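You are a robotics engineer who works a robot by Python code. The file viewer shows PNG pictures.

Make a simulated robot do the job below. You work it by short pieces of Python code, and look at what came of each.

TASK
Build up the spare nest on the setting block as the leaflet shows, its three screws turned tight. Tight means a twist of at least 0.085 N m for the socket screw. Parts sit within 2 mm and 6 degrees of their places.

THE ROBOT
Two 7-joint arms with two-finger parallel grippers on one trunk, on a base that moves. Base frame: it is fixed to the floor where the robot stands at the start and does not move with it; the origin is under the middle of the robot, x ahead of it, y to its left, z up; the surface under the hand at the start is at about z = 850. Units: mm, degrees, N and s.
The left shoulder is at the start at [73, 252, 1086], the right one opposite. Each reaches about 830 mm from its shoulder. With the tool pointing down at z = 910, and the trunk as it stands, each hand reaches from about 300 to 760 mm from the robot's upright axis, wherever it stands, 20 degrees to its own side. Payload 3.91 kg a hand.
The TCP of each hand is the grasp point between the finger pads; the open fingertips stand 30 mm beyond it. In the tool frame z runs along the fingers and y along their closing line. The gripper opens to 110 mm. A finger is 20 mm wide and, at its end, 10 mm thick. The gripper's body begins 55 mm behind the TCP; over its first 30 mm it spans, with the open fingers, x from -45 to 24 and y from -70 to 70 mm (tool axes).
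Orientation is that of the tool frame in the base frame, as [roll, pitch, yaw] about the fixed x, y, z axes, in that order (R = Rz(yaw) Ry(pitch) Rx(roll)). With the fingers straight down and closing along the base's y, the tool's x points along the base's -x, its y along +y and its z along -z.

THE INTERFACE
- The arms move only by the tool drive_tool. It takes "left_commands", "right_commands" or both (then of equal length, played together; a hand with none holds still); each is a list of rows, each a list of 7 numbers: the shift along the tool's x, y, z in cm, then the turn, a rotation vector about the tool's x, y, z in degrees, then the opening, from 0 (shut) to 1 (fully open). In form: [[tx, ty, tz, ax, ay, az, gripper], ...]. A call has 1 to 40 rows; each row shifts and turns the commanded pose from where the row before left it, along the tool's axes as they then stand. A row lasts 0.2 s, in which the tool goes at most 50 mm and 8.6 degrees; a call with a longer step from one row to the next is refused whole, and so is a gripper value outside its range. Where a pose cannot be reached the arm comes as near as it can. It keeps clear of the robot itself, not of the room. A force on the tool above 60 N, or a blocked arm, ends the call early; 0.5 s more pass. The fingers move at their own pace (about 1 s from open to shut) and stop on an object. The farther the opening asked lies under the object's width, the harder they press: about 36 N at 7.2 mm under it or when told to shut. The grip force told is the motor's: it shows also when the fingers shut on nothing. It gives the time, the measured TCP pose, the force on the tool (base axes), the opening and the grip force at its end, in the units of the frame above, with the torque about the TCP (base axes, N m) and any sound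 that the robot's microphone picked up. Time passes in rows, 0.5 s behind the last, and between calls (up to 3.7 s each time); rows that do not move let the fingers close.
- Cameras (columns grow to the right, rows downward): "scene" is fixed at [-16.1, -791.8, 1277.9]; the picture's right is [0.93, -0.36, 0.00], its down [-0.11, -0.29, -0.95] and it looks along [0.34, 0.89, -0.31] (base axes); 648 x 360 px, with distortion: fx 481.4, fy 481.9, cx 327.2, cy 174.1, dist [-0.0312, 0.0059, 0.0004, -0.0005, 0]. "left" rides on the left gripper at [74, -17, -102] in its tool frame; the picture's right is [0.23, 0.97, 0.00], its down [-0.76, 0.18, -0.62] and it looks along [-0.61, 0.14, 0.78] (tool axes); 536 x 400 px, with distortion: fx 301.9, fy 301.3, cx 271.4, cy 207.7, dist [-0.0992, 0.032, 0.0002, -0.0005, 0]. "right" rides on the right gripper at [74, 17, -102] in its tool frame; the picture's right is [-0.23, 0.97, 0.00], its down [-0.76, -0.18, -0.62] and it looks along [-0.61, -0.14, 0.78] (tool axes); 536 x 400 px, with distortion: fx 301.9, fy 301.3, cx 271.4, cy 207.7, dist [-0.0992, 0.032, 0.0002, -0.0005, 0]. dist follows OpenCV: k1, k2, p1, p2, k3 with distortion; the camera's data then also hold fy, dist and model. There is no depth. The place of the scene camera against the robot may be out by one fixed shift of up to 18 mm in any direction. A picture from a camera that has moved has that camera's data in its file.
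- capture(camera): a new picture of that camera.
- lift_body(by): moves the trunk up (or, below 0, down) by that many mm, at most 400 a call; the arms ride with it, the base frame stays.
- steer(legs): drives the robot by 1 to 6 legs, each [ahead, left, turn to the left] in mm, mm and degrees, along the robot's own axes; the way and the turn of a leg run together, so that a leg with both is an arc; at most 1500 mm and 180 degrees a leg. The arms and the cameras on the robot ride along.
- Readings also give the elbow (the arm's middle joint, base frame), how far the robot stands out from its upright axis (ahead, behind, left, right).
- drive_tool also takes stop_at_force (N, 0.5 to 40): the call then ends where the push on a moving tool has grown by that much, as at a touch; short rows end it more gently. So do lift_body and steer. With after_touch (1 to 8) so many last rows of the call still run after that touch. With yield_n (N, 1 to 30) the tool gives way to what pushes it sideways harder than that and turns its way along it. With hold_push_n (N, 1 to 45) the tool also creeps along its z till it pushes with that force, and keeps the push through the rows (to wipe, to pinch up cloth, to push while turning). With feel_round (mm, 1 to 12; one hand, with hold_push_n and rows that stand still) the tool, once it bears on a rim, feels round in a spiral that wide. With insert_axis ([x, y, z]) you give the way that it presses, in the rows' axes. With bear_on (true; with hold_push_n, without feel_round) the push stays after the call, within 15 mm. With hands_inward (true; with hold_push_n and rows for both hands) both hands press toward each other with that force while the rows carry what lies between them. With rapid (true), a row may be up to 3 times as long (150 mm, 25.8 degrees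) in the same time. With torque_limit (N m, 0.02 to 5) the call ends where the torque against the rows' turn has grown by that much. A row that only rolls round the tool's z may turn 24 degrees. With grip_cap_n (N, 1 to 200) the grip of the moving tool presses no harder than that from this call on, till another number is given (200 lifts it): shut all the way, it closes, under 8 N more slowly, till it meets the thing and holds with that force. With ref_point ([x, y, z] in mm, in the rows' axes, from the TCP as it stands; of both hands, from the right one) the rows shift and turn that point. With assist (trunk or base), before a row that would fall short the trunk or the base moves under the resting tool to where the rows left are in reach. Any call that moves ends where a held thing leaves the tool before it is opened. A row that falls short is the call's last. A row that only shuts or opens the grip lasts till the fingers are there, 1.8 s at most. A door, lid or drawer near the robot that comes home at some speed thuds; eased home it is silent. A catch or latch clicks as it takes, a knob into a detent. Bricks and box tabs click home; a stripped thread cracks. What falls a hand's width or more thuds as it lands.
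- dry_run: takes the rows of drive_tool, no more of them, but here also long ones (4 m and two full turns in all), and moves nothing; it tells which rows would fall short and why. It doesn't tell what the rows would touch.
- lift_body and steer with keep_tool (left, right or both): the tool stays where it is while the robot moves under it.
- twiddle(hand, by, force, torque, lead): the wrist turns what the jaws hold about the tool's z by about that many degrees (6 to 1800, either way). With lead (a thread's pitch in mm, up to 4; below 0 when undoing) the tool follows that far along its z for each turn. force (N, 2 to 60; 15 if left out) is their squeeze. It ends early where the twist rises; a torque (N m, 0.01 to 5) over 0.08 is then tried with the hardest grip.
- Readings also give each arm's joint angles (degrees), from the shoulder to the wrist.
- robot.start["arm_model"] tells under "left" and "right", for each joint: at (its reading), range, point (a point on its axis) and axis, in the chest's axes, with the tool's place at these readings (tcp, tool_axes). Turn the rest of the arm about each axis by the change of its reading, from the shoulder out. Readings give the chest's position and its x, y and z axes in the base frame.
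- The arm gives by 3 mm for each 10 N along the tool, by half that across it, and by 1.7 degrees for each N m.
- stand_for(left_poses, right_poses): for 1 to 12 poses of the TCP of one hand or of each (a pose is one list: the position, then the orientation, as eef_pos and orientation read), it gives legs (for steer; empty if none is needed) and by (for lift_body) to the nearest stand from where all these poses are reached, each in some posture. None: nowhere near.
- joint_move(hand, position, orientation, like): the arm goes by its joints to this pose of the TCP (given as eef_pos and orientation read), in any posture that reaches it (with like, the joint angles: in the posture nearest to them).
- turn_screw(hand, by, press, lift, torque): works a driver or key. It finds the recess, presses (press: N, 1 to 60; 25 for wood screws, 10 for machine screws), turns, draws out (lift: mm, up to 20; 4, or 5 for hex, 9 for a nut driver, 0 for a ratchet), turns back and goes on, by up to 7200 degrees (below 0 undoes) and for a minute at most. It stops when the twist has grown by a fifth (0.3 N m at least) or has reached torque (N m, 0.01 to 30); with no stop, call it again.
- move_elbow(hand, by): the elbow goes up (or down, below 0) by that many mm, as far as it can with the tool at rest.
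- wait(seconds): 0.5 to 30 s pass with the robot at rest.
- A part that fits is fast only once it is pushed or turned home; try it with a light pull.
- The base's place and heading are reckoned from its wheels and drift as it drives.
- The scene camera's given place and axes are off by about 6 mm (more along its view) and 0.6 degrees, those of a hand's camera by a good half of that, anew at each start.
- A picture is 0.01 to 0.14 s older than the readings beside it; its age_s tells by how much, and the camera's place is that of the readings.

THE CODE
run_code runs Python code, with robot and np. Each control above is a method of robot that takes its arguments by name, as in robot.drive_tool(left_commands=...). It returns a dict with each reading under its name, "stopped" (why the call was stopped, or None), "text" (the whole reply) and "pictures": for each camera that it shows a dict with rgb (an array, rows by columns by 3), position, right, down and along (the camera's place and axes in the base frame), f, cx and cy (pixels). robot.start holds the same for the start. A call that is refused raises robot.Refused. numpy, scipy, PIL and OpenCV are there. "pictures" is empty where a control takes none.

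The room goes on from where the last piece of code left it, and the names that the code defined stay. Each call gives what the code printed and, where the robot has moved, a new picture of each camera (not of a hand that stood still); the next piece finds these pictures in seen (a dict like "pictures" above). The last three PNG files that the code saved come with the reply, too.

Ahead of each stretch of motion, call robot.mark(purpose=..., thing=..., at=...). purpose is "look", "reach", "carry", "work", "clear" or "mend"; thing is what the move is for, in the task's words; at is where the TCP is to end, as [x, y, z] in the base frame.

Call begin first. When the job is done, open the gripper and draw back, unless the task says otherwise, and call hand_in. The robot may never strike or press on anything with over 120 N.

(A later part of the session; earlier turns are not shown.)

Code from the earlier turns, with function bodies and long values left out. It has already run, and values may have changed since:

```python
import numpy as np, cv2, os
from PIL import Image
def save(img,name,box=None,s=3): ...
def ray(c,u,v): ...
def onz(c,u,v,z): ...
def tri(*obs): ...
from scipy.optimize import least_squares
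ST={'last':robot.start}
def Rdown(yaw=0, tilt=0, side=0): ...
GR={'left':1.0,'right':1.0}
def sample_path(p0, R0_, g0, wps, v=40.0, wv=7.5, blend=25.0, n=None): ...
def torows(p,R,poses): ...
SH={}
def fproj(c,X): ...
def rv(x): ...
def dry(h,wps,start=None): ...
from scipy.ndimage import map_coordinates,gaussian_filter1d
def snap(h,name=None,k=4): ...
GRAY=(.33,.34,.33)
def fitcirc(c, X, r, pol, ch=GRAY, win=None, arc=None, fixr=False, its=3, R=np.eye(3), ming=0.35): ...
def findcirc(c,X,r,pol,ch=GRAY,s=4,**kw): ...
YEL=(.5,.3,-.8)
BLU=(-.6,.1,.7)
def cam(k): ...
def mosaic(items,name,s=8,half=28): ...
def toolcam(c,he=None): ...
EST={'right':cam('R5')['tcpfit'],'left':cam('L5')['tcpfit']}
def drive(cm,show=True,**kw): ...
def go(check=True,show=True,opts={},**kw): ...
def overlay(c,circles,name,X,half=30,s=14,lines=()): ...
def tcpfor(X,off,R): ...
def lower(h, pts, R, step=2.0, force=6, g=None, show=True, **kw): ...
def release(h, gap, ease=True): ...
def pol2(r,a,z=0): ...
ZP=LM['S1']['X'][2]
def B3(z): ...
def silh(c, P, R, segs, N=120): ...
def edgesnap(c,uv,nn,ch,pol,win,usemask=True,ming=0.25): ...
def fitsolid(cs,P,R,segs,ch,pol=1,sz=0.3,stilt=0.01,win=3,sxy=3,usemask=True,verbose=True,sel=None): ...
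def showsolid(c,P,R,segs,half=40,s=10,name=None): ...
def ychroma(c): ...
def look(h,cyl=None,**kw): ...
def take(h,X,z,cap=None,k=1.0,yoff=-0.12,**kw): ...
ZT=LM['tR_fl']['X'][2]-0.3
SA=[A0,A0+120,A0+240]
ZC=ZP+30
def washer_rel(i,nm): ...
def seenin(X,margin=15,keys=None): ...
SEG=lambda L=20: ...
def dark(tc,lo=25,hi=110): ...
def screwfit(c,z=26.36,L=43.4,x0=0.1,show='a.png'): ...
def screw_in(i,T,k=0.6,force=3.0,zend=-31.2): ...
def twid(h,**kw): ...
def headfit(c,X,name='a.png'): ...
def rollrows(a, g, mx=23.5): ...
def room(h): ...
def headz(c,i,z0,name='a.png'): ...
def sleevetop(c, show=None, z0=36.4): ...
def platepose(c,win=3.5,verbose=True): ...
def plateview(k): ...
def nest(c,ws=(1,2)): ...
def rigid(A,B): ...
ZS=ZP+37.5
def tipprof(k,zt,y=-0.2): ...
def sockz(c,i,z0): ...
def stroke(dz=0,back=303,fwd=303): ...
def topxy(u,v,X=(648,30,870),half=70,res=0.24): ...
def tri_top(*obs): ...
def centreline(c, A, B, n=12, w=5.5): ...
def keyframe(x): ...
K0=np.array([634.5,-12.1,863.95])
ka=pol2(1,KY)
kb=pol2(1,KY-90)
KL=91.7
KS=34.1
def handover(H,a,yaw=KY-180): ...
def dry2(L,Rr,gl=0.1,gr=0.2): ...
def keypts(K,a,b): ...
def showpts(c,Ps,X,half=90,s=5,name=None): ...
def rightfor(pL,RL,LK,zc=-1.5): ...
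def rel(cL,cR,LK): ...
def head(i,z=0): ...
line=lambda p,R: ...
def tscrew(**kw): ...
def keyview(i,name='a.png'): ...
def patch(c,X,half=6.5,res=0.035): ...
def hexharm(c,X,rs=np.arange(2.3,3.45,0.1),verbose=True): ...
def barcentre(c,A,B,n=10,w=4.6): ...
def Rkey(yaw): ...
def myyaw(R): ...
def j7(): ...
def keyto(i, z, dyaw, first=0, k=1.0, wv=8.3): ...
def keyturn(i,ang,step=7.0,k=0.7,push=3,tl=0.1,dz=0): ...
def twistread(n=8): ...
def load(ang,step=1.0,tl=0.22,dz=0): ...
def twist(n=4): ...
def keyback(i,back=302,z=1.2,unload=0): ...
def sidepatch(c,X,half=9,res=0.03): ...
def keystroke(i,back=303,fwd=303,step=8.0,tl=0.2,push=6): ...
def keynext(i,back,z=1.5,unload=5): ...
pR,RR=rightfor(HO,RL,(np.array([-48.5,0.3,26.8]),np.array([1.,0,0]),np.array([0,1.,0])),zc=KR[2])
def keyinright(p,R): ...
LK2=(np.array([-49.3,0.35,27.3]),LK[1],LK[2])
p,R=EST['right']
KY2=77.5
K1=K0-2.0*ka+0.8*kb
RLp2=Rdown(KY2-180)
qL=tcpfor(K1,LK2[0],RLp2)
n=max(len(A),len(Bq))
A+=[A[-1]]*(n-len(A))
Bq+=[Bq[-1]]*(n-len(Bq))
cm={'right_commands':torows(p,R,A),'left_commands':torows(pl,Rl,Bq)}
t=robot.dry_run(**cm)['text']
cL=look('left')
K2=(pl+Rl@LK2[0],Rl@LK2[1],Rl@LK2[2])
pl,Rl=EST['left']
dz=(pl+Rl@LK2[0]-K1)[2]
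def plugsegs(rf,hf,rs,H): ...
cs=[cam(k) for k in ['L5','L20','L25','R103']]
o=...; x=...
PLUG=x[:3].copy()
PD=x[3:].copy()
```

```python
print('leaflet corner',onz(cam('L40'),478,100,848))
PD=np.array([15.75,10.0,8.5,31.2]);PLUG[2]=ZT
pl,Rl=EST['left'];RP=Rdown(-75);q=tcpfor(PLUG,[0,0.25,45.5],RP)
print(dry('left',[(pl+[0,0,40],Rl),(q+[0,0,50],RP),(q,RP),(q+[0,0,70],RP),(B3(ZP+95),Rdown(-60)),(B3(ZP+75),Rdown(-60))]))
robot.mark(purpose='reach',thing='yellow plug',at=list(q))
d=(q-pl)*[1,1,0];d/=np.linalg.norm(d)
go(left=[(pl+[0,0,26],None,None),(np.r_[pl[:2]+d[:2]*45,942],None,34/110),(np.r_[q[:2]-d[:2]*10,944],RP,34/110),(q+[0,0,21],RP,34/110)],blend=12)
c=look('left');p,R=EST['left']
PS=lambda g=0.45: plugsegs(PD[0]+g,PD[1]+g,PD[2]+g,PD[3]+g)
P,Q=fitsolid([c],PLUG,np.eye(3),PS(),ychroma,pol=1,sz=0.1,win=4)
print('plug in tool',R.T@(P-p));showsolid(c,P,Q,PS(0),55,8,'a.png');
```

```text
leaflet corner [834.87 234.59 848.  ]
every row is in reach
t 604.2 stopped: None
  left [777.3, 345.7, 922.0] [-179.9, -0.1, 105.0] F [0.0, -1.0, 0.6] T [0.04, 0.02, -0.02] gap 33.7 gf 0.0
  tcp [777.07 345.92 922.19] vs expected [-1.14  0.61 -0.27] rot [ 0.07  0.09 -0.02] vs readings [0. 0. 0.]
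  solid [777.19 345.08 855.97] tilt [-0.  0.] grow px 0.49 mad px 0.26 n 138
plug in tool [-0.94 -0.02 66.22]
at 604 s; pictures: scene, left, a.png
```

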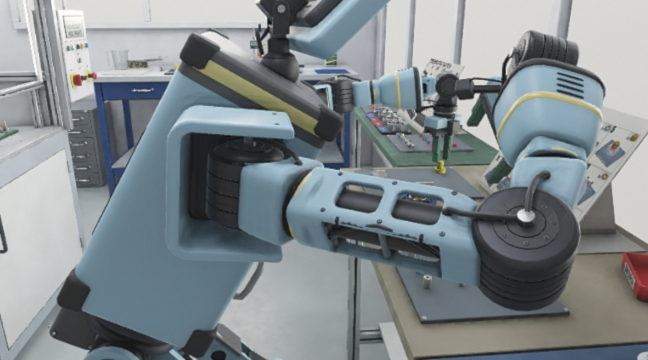

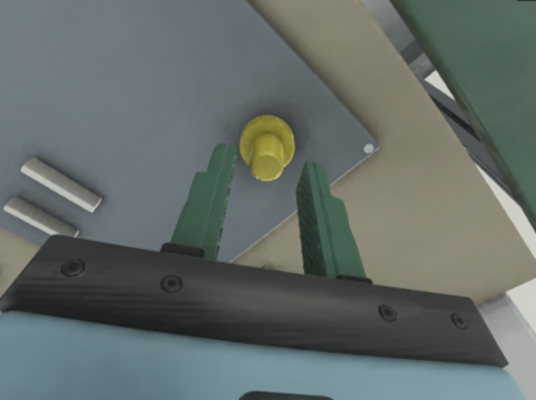

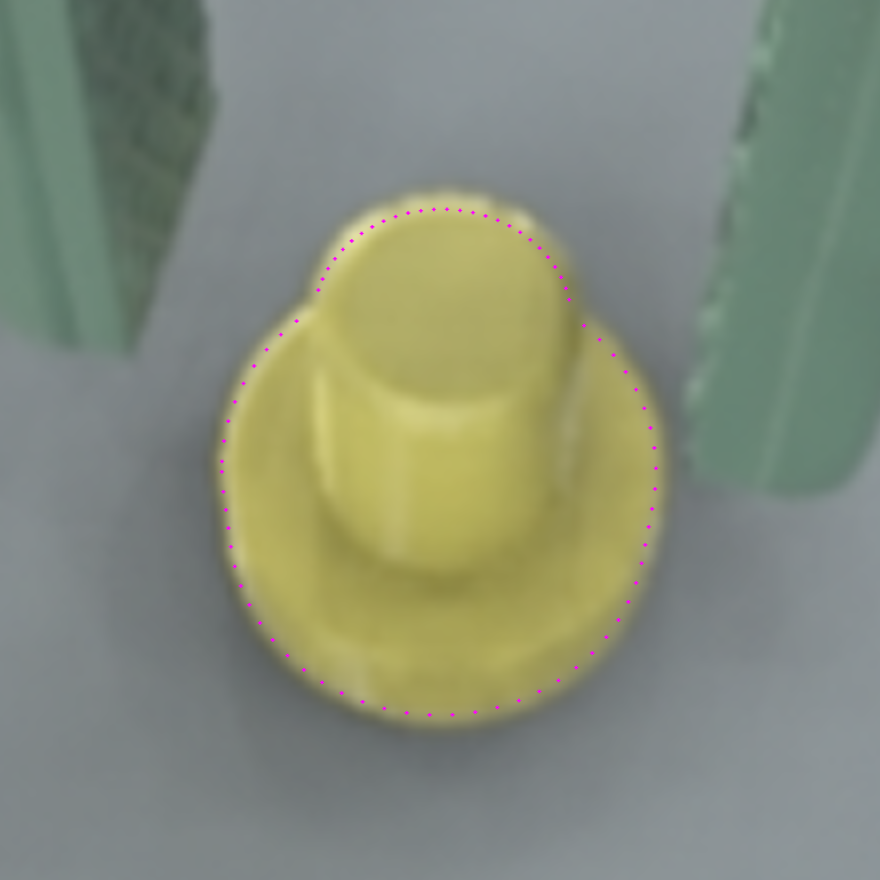

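```python
take('left',P,EST['left'][0][2]-19.3,cap=200,k=0.8,yoff=0.25)
print(ST['last']['left_finger_gap'])
assert 14<ST['last']['left_finger_gap']<19
c=look('left');p,R=EST['left'];offP=R.T@(P-p);offP[1]=0.25;print('plug bottom in tool',offP)
RQ=Rdown(-60);q=tcpfor(B3(ZS+9),offP,RQ)
robot.mark(purpose='carry',thing='yellow plug',at=list(tcpfor(B3(ZC),offP,RQ)))
d=(q-p)*[1,1,0];d/=np.linalg.norm(d)
go(left=[(p+[0,0,30],None,None),(np.r_[p[:2]+d[:2]*60,975],None,None),(np.r_[q[:2]-d[:2]*10,q[2]+12],RQ,None),(q,RQ,None)],blend=14)
c=look('left');cR=look('right');p,R=EST['left']
tc=toolcam(SH[c['name']])
save(c,'a.png',box=(170,30,370,230),s=5)
mosaic([(cR,B3(ZS+10))],'b.png',s=9,half=50)
```

```text
t 605.8 stopped: None
  left [777.8, 344.5, 903.4] [-179.9, -0.2, 105.0] F [0.2, 1.0, 0.8] T [-0.02, 0.02, -0.03] gap 16.7 gf 36.2
16.7
  tcp [777.28 344.5  903.34] vs expected [ 0.31 -0.7   0.45] rot [0.12 0.04 0.01] vs readings [0. 0. 0.]
plug bottom in tool [ 0.41  0.25 47.37]
t 608.9 stopped: None
  left [524.4, 59.2, 973.3] [179.9, 0.1, 120.2] F [0.8, 0.0, -1.0] T [0.01, -0.03, -0.01] gap 16.5 gf 35.6
L67 lm {'tL_fr': 0.79, 'h3': 0.13, 'peg2': 0.08, 'peg3': 0.13, 'tR_nl': 0.04, 'b_nr': 0.06, 'b_fl': 0.17} edge pts 63
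  tcp [524.79  58.92 971.99] vs expected [-0.34  0.75  0.63] rot [-0.07 -0.1   0.15] vs readings [ 0.22 -0.6  -0.64]
R147 lm {'h1': 0.07, 'h2': 0.09, 'h3': 0.08, 'peg1': 0.3, 'peg2': 0.05, 'peg3': 0.02, 'tR_fl': 0.29, 'b_fr': 0.09, 'b_fl': 0.1, 'tR_fr': 0.19} edge pts 0
  tcp [ 525.42 -149.16 1089.63] vs expected [ 0.42  0.84 -0.37] rot [-0.01  0.06 -0.08] vs readings [-0.53 -1.35  0.67]
at 609 s; pictures: scene, left, a.png, b.png
```

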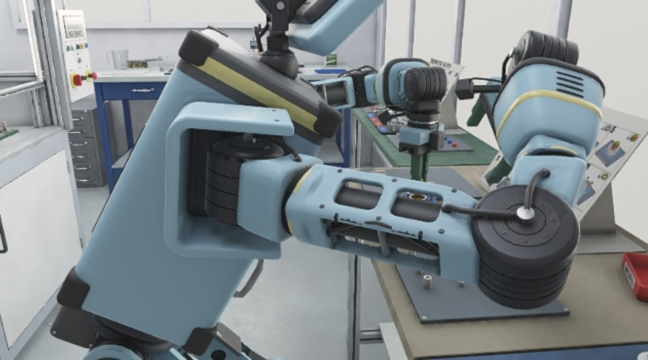

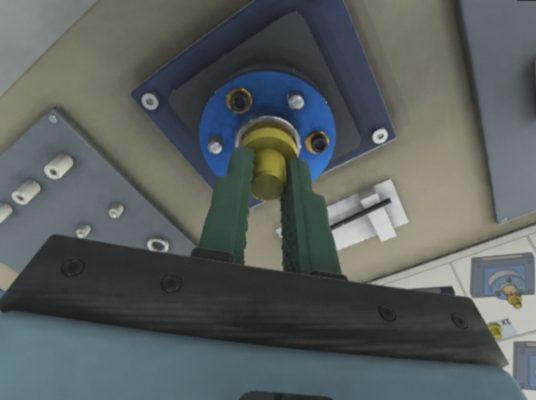

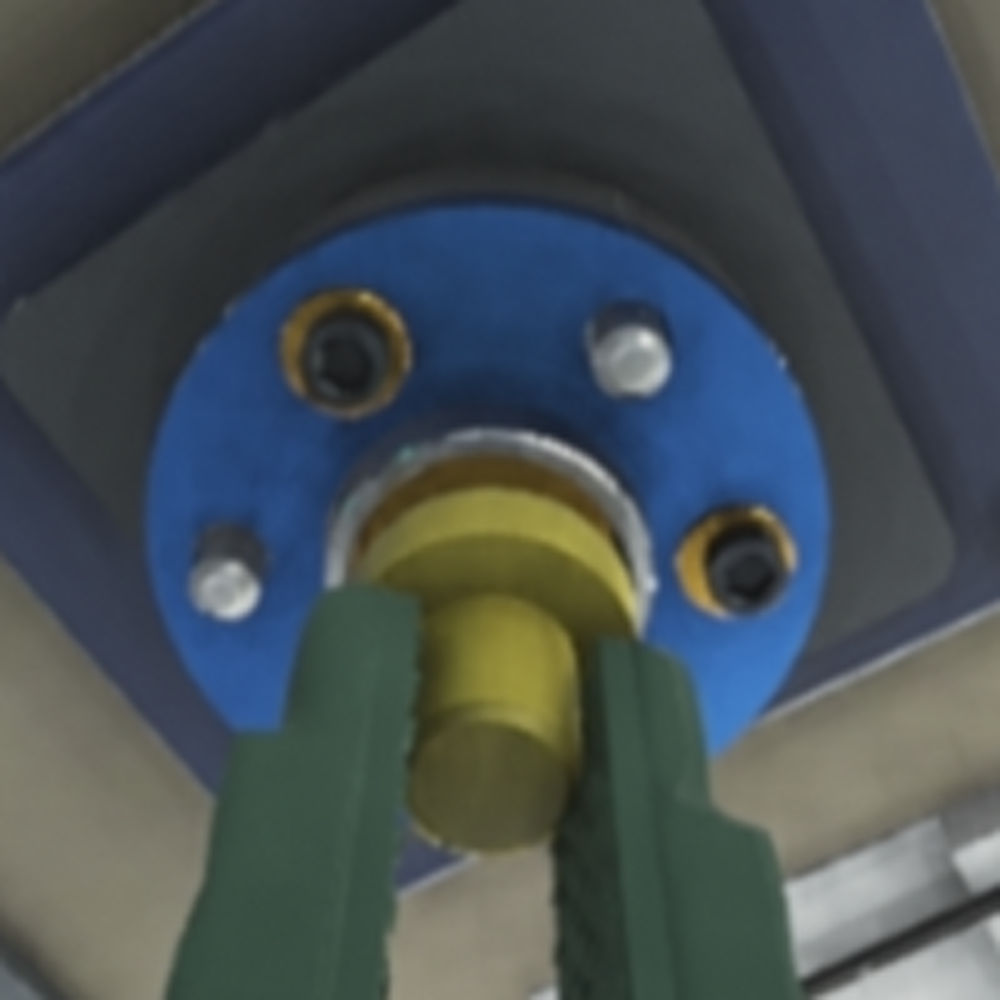

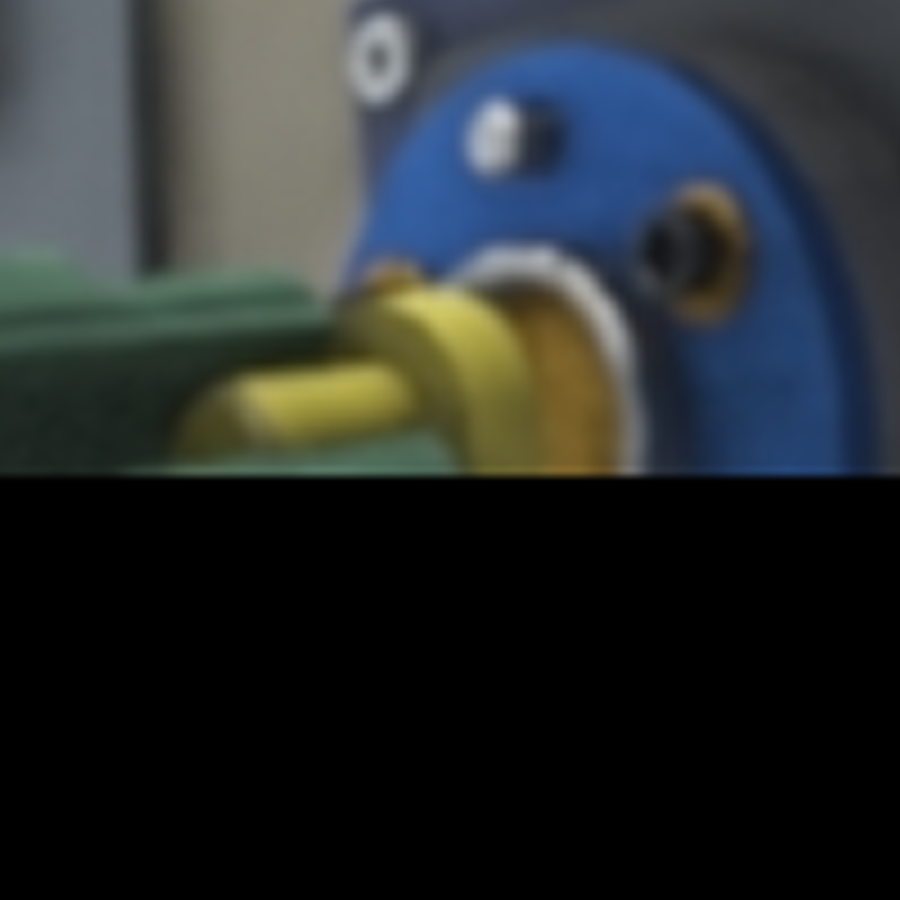

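```python
SS=[]
for k in ['R135','R137','R138','R139','R140','R141','R142','R143','L67']:
    cc=cam(k);o=findcirc(cc,B3(ZS),19.25,1,GRAY,s=1.2,win=1.2,arc=[(40,200)] if k[0]=='L' else None,fixr=k[0]=='L')
    if o: print(k,(o['X']-B3(ZS))[:2],round(o['r'],2),round(o['inl'],2));SS.append(o['X'])
SLV=np.median(SS,0);print('sleeve',SLV-B3(ZS))
# plug dims from the hover view, luminance edges
c0=cam('L65')
for z,r,pol,arc,nm in ((ZT+10.5,15.8,1,[(160,50)],'flange top'),(ZT,15.8,1,[(40,170)],'flange bottom'),(ZT+32,7.4,0,None,'stem flat')):
    f=fitcirc(c0,np.r_[P[:2],z],r,pol,(0.5,0.5,-0.3),win=1.2,arc=arc);print(nm,f['X']-P,round(f['r'],2),round(f['inl'],2))
c=cam('L67');p,R=EST['left'];X0=p+R@offP
for dz,r,pol,arc,nm in ((0,15.9,1,[(70,170)],'flange bottom'),(10.5,15.9,-1,[(65,175)],'flange top'),(32,7.4,0,None,'stem flat')):
    f=fitcirc(c,X0+[0,0,dz],r,pol,(0.5,0.5,-0.3),win=1.5,arc=arc,fixr=dz<20);print(nm,'in tool',R.T@(f['X']-p),round(f['r'],2),round(f['inl'],2))
Image.fromarray(np.hstack([overlay(cc,[(X0,15.9),(X0+[0,0,10.5],15.9,(0,255,255)),(X0+[0,0,32],7.4,(255,0,0)),(SLV,19.25,(0,255,0)),(SLV,16.3,(0,255,0))],None,X0+[0,0,10],hh,s) for cc,hh,s in ((c,48,9),(cR,36,12))])).save('a.png')
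```

```text
R135 [ 0.48 -0.67] 18.95 0.95
R137 [ 0.33 -0.62] 19.03 0.93
R138 [-0.4  -0.56] 19.05 0.96
R139 [-0.6  -0.36] 18.98 0.93
R140 [ 0.4  -0.74] 18.88 0.68
R141 [ 0.57 -0.56] 18.96 0.86
R142 [ 0.39 -0.44] 19.11 0.65
R143 [ 0.46 -0.61] 19.13 0.75
L67 [ 0.27 -0.55] 19.25 0.67
sleeve [ 0.39 -0.56  0.  ]
flange top [-0.23  0.01 10.49] 15.89 0.52
flange bottom [-0.38  0.05 -0.01] 15.76 1.0
stem flat [ 0.43 -0.32 31.99] 7.84 0.52
flange bottom in tool [-0.32  0.32 47.37] 15.9 1.0
flange top in tool [-0.43  0.36 36.87] 15.9 0.95
stem flat in tool [-0.72  0.27 15.37] 7.51 0.57
at 609 s; pictures: a.png
```

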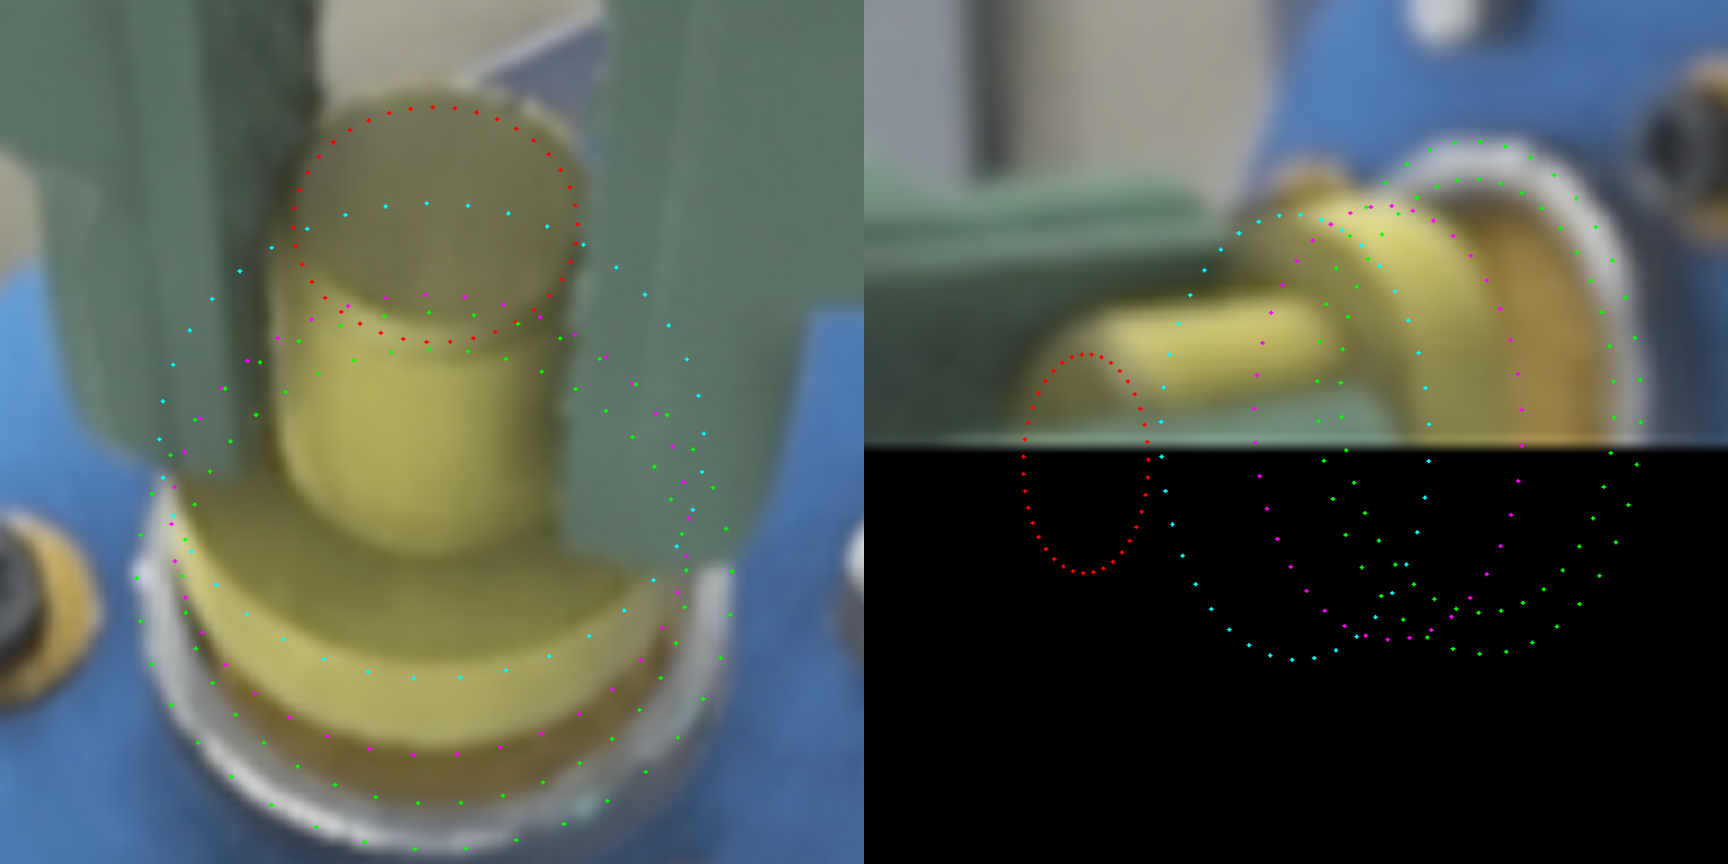

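```python
offP=np.array([0.3,0.3,46.1]);p,R=EST['left'];print('plug - sleeve',p+R@offP-SLV)
X=np.r_[SLV[:2],ZC]
q=tcpfor(X,offP,R);q[:2]=p[:2]+0.7*(q[:2]-p[:2])
poses=[];a=p
for b,s in ((q+[0,0,10],2.8),(q+[0,0,5],1.3),(q+[0,0,-2],1.5)):
    n=max(1,int(np.ceil(np.linalg.norm(b-a)/s)));poses+=[(a+(b-a)*(j+1)/n,R,0) for j in range(n)];a=b
drive({'left_commands':torows(p,R,poses)},stop_at_force=4)
c=look('left');p,R=EST['left'];print('plug bottom - piston top',p+R@offP-X)
save(c,'a.png',box=(170,30,370,230),s=5)
```

```text
plug - sleeve [-0.55  1.18 10.91]
t 611.9 stopped: stopped in row 13 (left hand): the force on the tool changed by as much as was asked; the commanded pose now lies on the row's line, as far along as the tool got
  left [525.5, 56.8, 955.9] [179.9, 0.1, 120.2] F [0.6, -0.2, -0.1] T [0.01, 0.02, 0.0] gap 16.5 gf 36.1
   * ["stopped in row 13 (left hand): the force on the tool changed by as much as was asked; the commanded pose now lies on the row's line, as far along as the tool got"]
L68 lm {'tL_fr': 0.87, 'peg3': 0.2, 'tR_nl': 0.07, 'b_nr': 0.06, 'b_fl': 0.23} edge pts 64
  tcp [524.97  57.4  955.76] vs expected [-0.53  0.6  -0.14] rot [-0.03  0.07 -0.09] vs readings [-0.59  0.45  0.13]
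plug bottom - piston top [-0.4  -0.34  2.18]
at 612 s; pictures: scene, left, a.png
```

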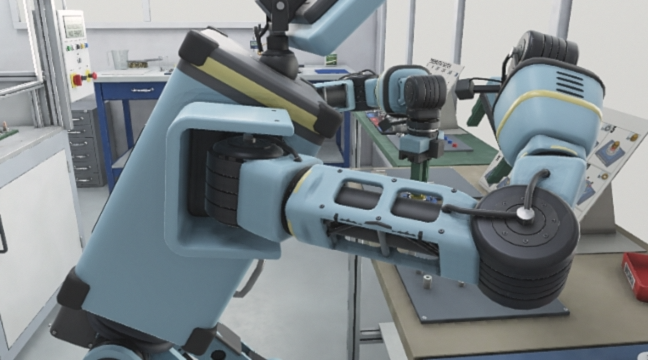

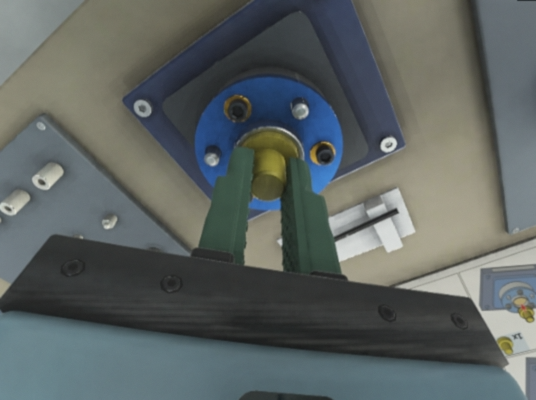

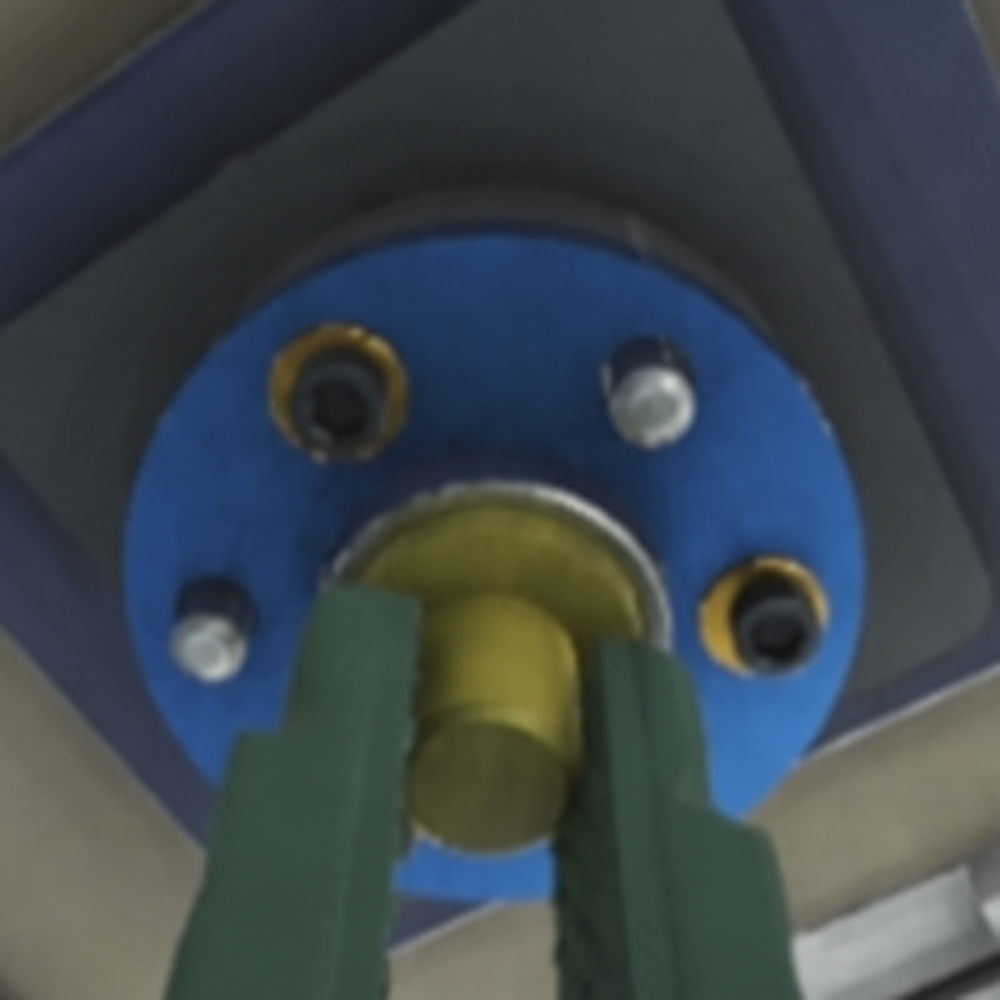

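```python
p,R=EST['left'];robot.mark(purpose='work',thing='yellow plug',at=list(p+[0,0,-2]))
lower('left',[p+[0.3,0.25,-1],p+[0.3,0.25,-7]],R,step=1.2,force=12)
c=look('left');p,R=EST['left'];print('plug bottom - piston top',p+R@offP-X)
X0=p+R@offP
for dz,r,pol,arc,nm in ((10.5,15.8,-1,[(65,175)],'flange top'),(32,7.4,0,None,'stem flat')):
    for k in ('L67',c['name']):
        cc=cam(k);pp,RR_=cc['tcpfit'];f=fitcirc(cc,pp+RR_@offP+[0,0,dz],r,pol,(0.5,0.5,-0.3),win=1.2,arc=arc,fixr=dz<20);print(k,nm,'in tool',RR_.T@(f['X']-pp),round(f['r'],2),round(f['inl'],2))
# piston top from earlier views, before the sleeve
for k in ['L24','R19','R24','R29','R47']:
    cc=cam(k)
    print(k,[(z,(lambda f:((f['X']-B3(0))[:2].round(2),round(f['r'],2)))(findcirc(cc,B3(ZP+z),14.8,1,YEL,s=1.5,win=1.2))) for z in (30,32)])
```

```text
t 613.8 stopped: stopped in row 6 (left hand): the force on the tool changed by as much as was asked; the commanded pose now lies on the row's line, as far along as the tool got
  left [525.9, 56.7, 955.8] [179.9, 0.1, 120.2] F [-0.9, 1.1, 1.4] T [0.02, 0.01, -0.01] gap 16.5 gf 35.9
   * ["stopped in row 6 (left hand): the force on the tool changed by as much as was asked; the commanded pose now lies on the row's line, as far along as the tool got"]
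L69 lm {'tL_fr': 0.65, 'peg3': 0.03, 'tR_nl': 0.03, 'b_nr': 0.12, 'b_fl': 0.17} edge pts 65
  tcp [525.43  57.25 955.72] vs expected [-0.47  0.55 -0.08] rot [-0.    0.07 -0.1 ] vs readings [-0.55  0.4   0.13]
plug bottom - piston top [ 0.06 -0.46  2.14]
L67 flange top in tool [ 0.24  0.21 35.6 ] 15.8 0.95
L69 flange top in tool [-0.37  0.8  35.6 ] 15.8 0.34
L67 stem flat in tool [ 0.14  0.1  14.1 ] 7.43 0.55
L69 stem flat in tool [-0.36  0.09 14.1 ] 7.94 0.46
L24 [(30, (array([-0.09,  0.21]), np.float64(14.77))), (32, (array([-1.32,  0.38]), np.float64(14.54)))]
R19 [(30, (array([0.25, 0.72]), np.float64(15.16))), (32, (array([-0.94,  0.89]), np.float64(15.37)))]
R24 [(30, (array([-0.53, -0.16]), np.float64(14.84))), (32, (array([-1.02,  1.28]), np.float64(14.62)))]
R29 [(30, (array([-1.23, -0.  ]), np.float64(15.57))), (32, (array([-2.58, -0.58]), np.float64(15.31)))]
R47 [(30, (array([-2.42, -0.89]), np.float64(15.46))), (32, (array([-2.44,  0.72]), np.float64(15.07)))]
at 614 s; pictures: scene
```

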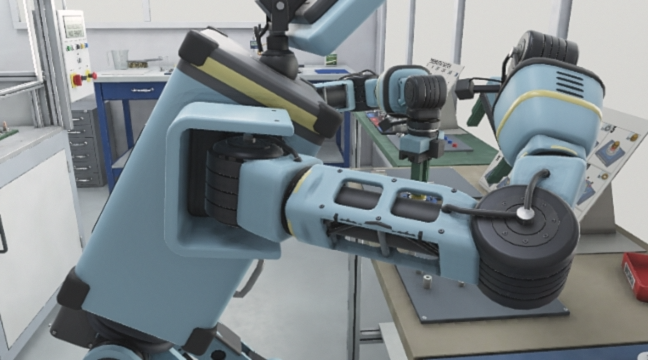

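```python
Image.fromarray(np.hstack([overlay(cam(k),[(B3(ZP+30),15.5),(SLV,16.3,(0,255,0))],None,B3(ZP+32),36,8) for k in ('R141','R135','R129')])).save('a.png')
cs=[cam(k) for k in ('L24','R19','R24','R29','L25')]
mosaic([(cam(k),B3(ZP+24)) for k in ('L24','R19','R24')],'b.png',s=5,half=58)
mosaic([(cam(k),(691,331,872)) for k in ('L5','L13','L20')],'c.png',s=5,half=58)
```

```text
at 614 s; pictures: a.png, b.png, c.png
```

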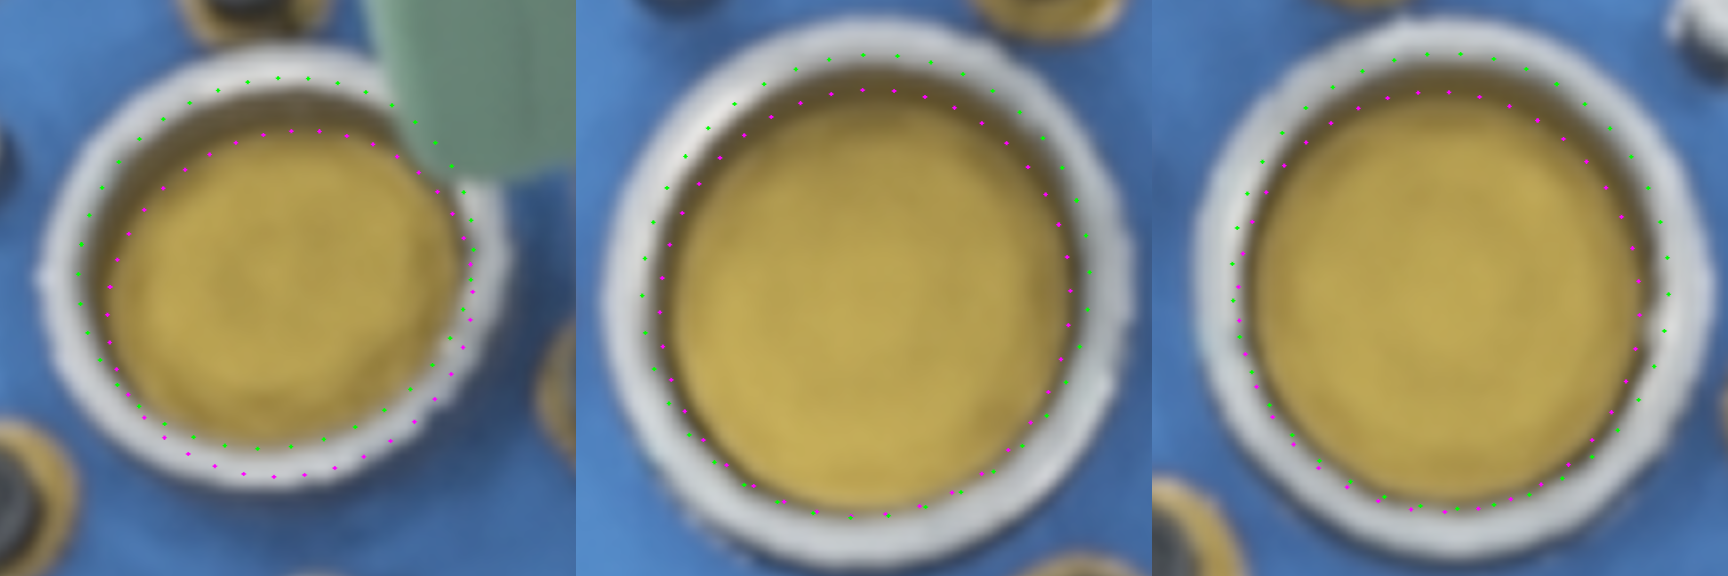

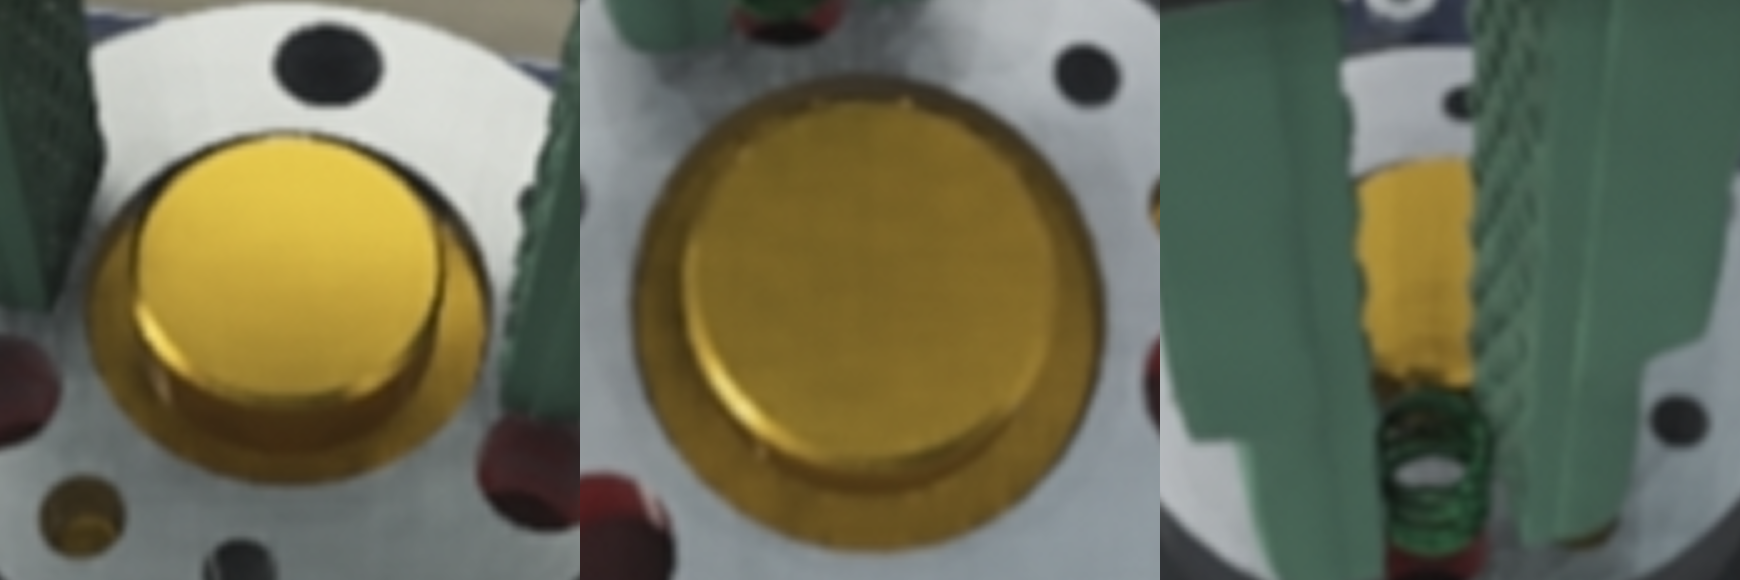

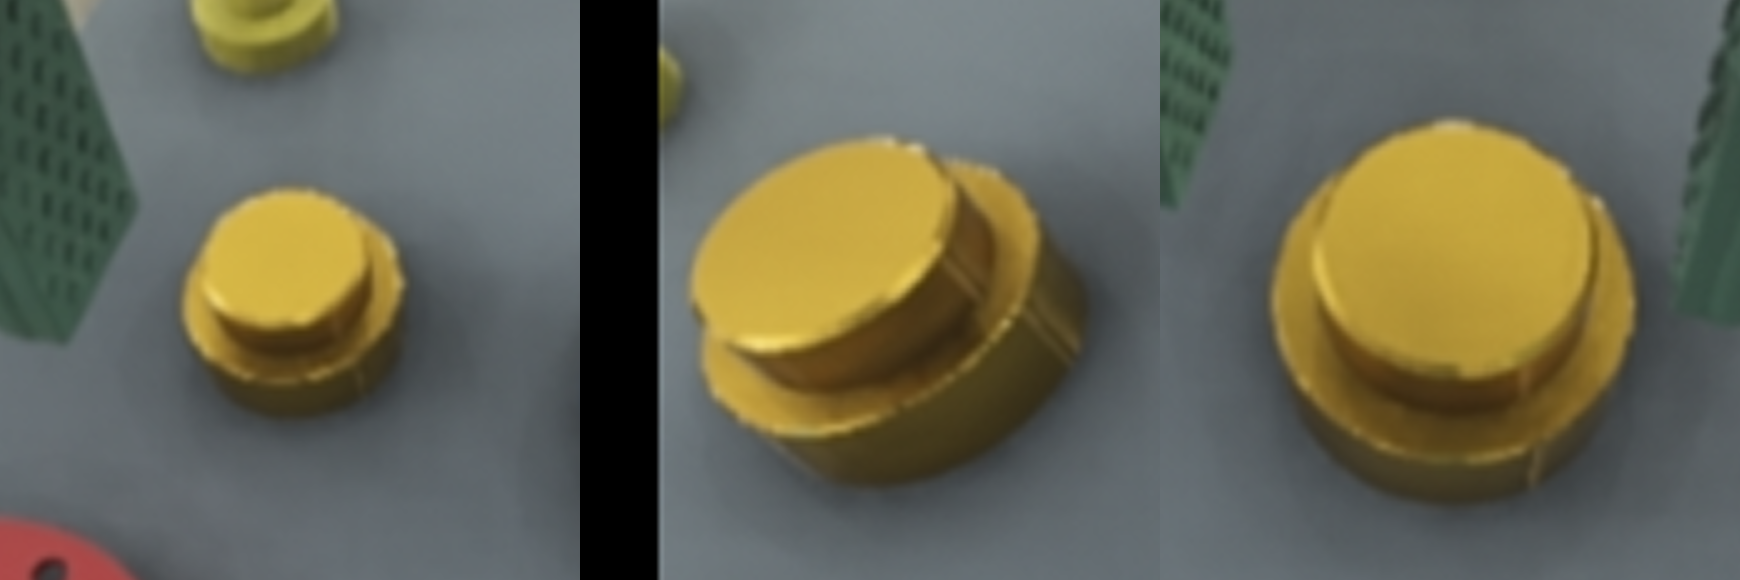

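```python
cR=look('right')
# flange thickness: near-side edges of top and bottom circles, in several views
for k in ('L20','L25','L65','L67'):
    cc=cam(k);Pc=(cc['tcpfit'][0]+cc['tcpfit'][1]@offP) if k=='L67' else (P if k=='L65' else PLUG)
    d=(cc['position']-Pc)*[1,1,0];d/=np.linalg.norm(d);zs=np.arange(-4,15,0.1);out=[]
    for a in (-20,-10,0,10,20):
        E=Pc+15.8*(rv([0,0,a])@d);uv=fproj(cc,E+zs[:,None]*[0,0,1]);v=map_coordinates(cc['img']@np.array([.5,.5,0]),[uv[:,1],uv[:,0]],order=3);out.append(v)
    g=gaussian_filter1d(np.mean(out,0),4,order=1);lo=np.argmax(np.abs(g)*(zs<4));hi=np.argmax(np.abs(g)*(zs>6));print(k,'bottom %.1f top %.1f thickness %.1f'%(zs[lo],zs[hi],zs[hi]-zs[lo]))
p,R=EST['left'];C=p+R@offP
Image.fromarray(np.hstack([overlay(cR,[(np.r_[C[:2],ZP+z],15.8,(0,255,255)),(SLV,19.25,(0,255,0))],None,B3(ZS+5),36,12) for z in (40.5,42.6)])).save('a.png')
d=(cR['position']-C)*[1,1,0];d/=np.linalg.norm(d);zs=np.arange(28,48,0.5)
for a in (10,25,40):
    E=np.r_[(C+15.8*(rv([0,0,a])@d))[:2],ZP];uv=fproj(cR,E+zs[:,None]*[0,0,1]);print(a,uv[20].round(0),[tuple(int(map_coordinates(cR['img'][...,j],[[v],[u]],order=3)[0]) for j in (0,2)) for u,v in uv[12:]])
print(zs[12:])
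```

```text
R148 lm {'h1': 0.07, 'h2': 0.08, 'h3': 0.1, 'peg1': 0.29, 'peg2': 0.09, 'peg3': 0.08, 'tR_fl': 0.17, 'b_fr': 0.1, 'b_fl': 0.06, 'tR_fr': 0.27} edge pts 0
  tcp [ 525.21 -149.23 1089.81] vs expected [-0.21 -0.07  0.19] rot [-0.01  0.   -0.01] vs readings [-0.54 -1.27  0.8 ]
L20 bottom -3.2 top 10.1 thickness 13.3
L25 bottom 0.5 top 10.8 thickness 10.3
L65 bottom -0.9 top 8.5 thickness 9.4
L67 bottom -0.4 top 10.7 thickness 11.1
10 [294.   9.] [(71, 78), (75, 77), (77, 74), (77, 69), (76, 63), (74, 56), (72, 50), (71, 44), (71, 40), (72, 38), (74, 37), (77, 37), (80, 37), (82, 38), (84, 39), (86, 40), (88, 40), (88, 40), (89, 40), (88, 40), (87, 40), (85, 39), (84, 39), (83, 39), (81, 39), (80, 40), (79, 41), (78, 41)]
25 [295.  14.] [(113, 109), (115, 107), (113, 100), (109, 90), (103, 79), (99, 69), (96, 61), (95, 55), (97, 51), (99, 49), (102, 49), (105, 49), (107, 49), (109, 49), (109, 48), (109, 48), (109, 47), (108, 47), (108, 47), (108, 47), (107, 47), (107, 47), (106, 47), (105, 47), (104, 46), (103, 46), (101, 44), (99, 42)]
40 [297.  17.] [(155, 141), (148, 130), (139, 116), (131, 102), (124, 90), (121, 81), (122, 75), (126, 72), (130, 71), (134, 70), (136, 68), (137, 66), (137, 64), (136, 62), (133, 59), (130, 56), (127, 53), (123, 51), (121, 49), (118, 49), (116, 48), (114, 48), (112, 47), (111, 47), (109, 48), (108, 48), (107, 48), (106, 47)]
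[34.  34.5 35.  35.5 36.  36.5 37.  37.5 38.  38.5 39.  39.5 40.  40.5 41.  41.5 42.  42.5 43.  43.5 44.  44.5 45.  45.5 46.  46.5 47.  47.5]
at 614 s; pictures: a.png
```

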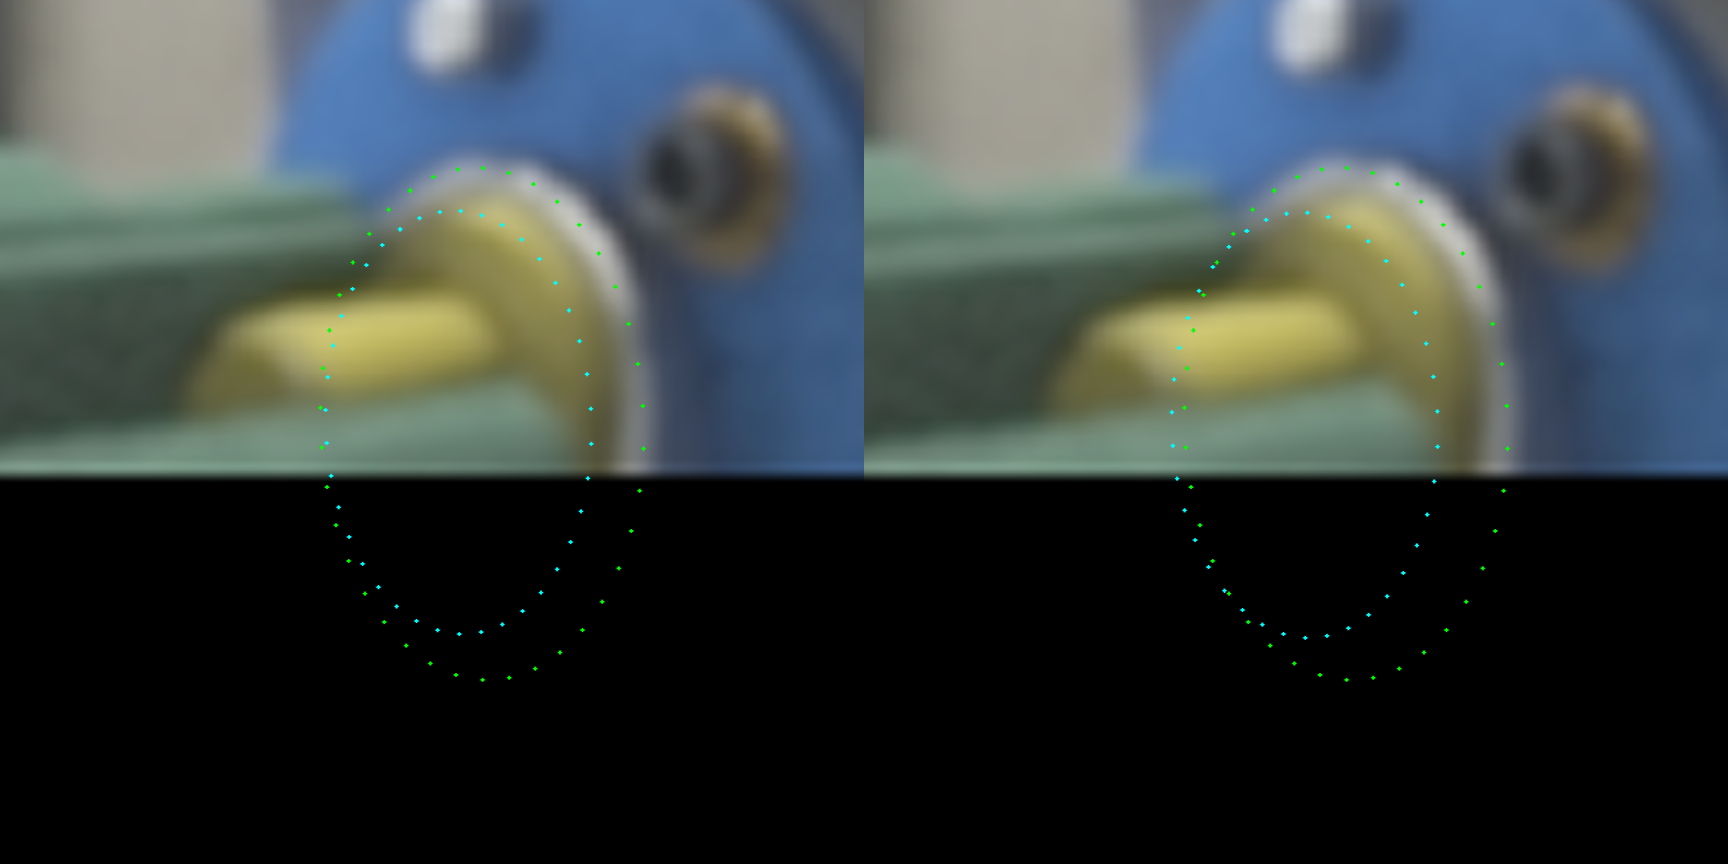

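```python
cc=cam('L47');o,r_=ray(cc,425,168)
# the leaflet's plane, from its foot and a second view
Xl,er=tri((cc,425,168),(cam('R147'),335,208));print(Xl,er)
vs=[v for v in seenin(Xl,margin=20) if v[2]];vs.sort(key=lambda v:v[1]);print(vs[:10])
mosaic([(cam(v[0]),Xl) for v in vs[:3]],'a.png',s=5,half=58)
```

```text
[797.08   6.67 914.38] [0.13, 0.13]
[('R3', 205, 255, 32, 8), ('L3', 232, 255, 22, -51), ('L49', 403, 255, 14, -66), ('L50', 403, 255, 14, -66), ('L51', 403, 255, 14, -66), ('L52', 403, 255, 14, -66), ('L53', 403, 255, 14, -66), ('L54', 403, 255, 14, -66), ('L55', 403, 255, 14, -66), ('L56', 403, 255, 14, -66)]
at 614 s; pictures: a.png
```

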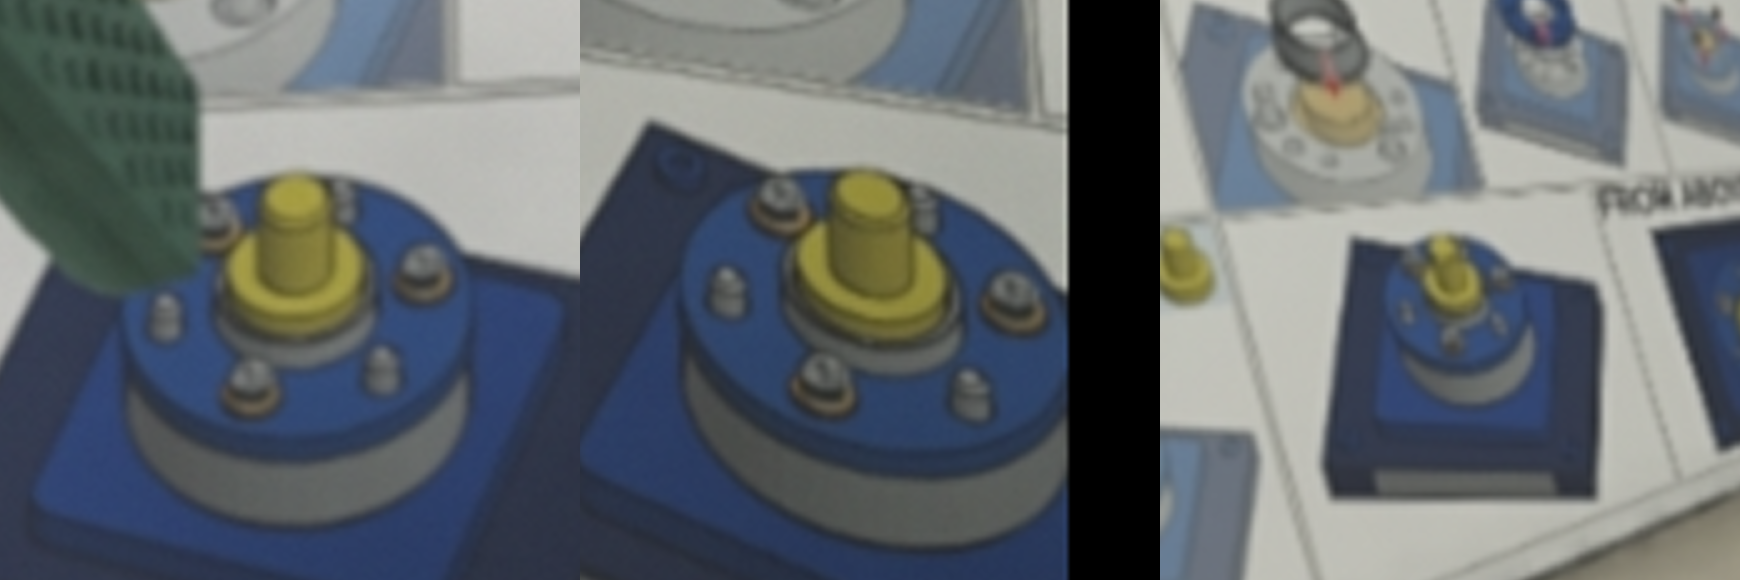

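```python
p,R=EST['left'];end=p+[-10,95,120]
robot.mark(purpose='clear',thing='yellow plug',at=list(end))
release('left',40)
c1=look('left')
p,R=EST['left']
go(left=[(p+[0,0,40],None,70/110),(end,R,1.0)],blend=14,v=30)
c2=look('left');cR=look('right')
for cc in (c1,c2):
    print(cc['name'])
    f=findcirc(cc,B3(ZC),41,1,BLU,s=1.5,win=1.5);print('  cover',(f['X']-B3(ZC))[:2],round(f['r'],2),round(f['inl'],2))
    for j in range(3):
        N=B3(ZC+1.7)+pol2(30,SA[j]);f=findcirc(cc,N,6.85,1,YEL,s=1.5)
        if f: print('  washer',j,(f['X']-N)[:2],round(f['r'],2),round(f['inl'],2))
    Pp,Q=fitsolid([cc],np.r_[SLV[:2],ZP+31.2],np.eye(3),[[(16.2,7),(16.2,11.3)],[(9.1,11.2),(9.1,31.6),(8.1,32.6)]],ychroma,pol=1,sz=0.3,win=2,verbose=False);print('  plug',Pp-B3(ZP))
save(c1,'a.png',box=(170,30,370,230),s=5)
mosaic([(c2,B3(ZS)),(cR,B3(ZS))],'b.png',s=6,half=72)
cs=snap('scene');save(cs,'c.png',s=2)
```

```text
L70 lm {'peg3': 0.14, 'tR_nl': 0.05, 'b_nr': 0.22, 'b_fr': 0.11, 'b_fl': 0.24} edge pts 68
  tcp [525.65  58.19 955.79] vs expected [0.22 0.94 0.07] rot [ 0.01 -0.03 -0.01] vs readings [ 0.81  0.2  -0.26]
t 616.2 stopped: None
  left [514.6, 151.2, 1075.8] [-179.9, 0.3, 120.0] F [-0.2, -0.1, -0.5] T [-0.01, -0.02, -0.01] gap 109.6 gf 0.1
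L71 lm {'h2': 0.34, 'h3': 0.14, 'tR_nl': 0.07, 'b_nl': 0.08, 'b_fr': 0.13, 'b_fl': 0.22} edge pts 56
  tcp [ 515.4   152.35 1075.74] vs expected [-0.03  0.1   0.02] rot [-0.27  0.04 -0.03] vs readings [0.21 0.57 0.39]
R149 lm {'h1': 0.01, 'h2': 0.08, 'h3': 0.04, 'peg1': 0.31, 'peg2': 0.06, 'peg3': 0.13, 'tR_fl': 0.25, 'b_fr': 0.12, 'b_fl': 0.11, 'tR_fr': 0.21} edge pts 0
  tcp [ 525.27 -149.28 1089.61] vs expected [ 0.06 -0.05 -0.2 ] rot [ 0.02 -0.01  0.01] vs readings [-0.57 -1.33  0.75]
L70
  cover [ 0.15 -0.83] 40.92 0.73
  washer 0 [ 0.05 -0.78] 7.05 0.91
  washer 1 [1.86 1.99] 10.05 0.34
  washer 2 [-0.73 -2.63] 8.76 0.37
  plug [-0.75  0.31 33.61]
L71
  cover [ 0.03 -0.88] 40.84 0.91
  washer 0 [-0.21 -0.57] 7.21 0.89
  washer 1 [ 0.06 -0.72] 7.31 0.43
  washer 2 [-0.14 -0.72] 7.17 0.77
  plug [ 0.66 -1.57 31.23]
at 616 s; pictures: scene, left, a.png, b.png, c.png
```

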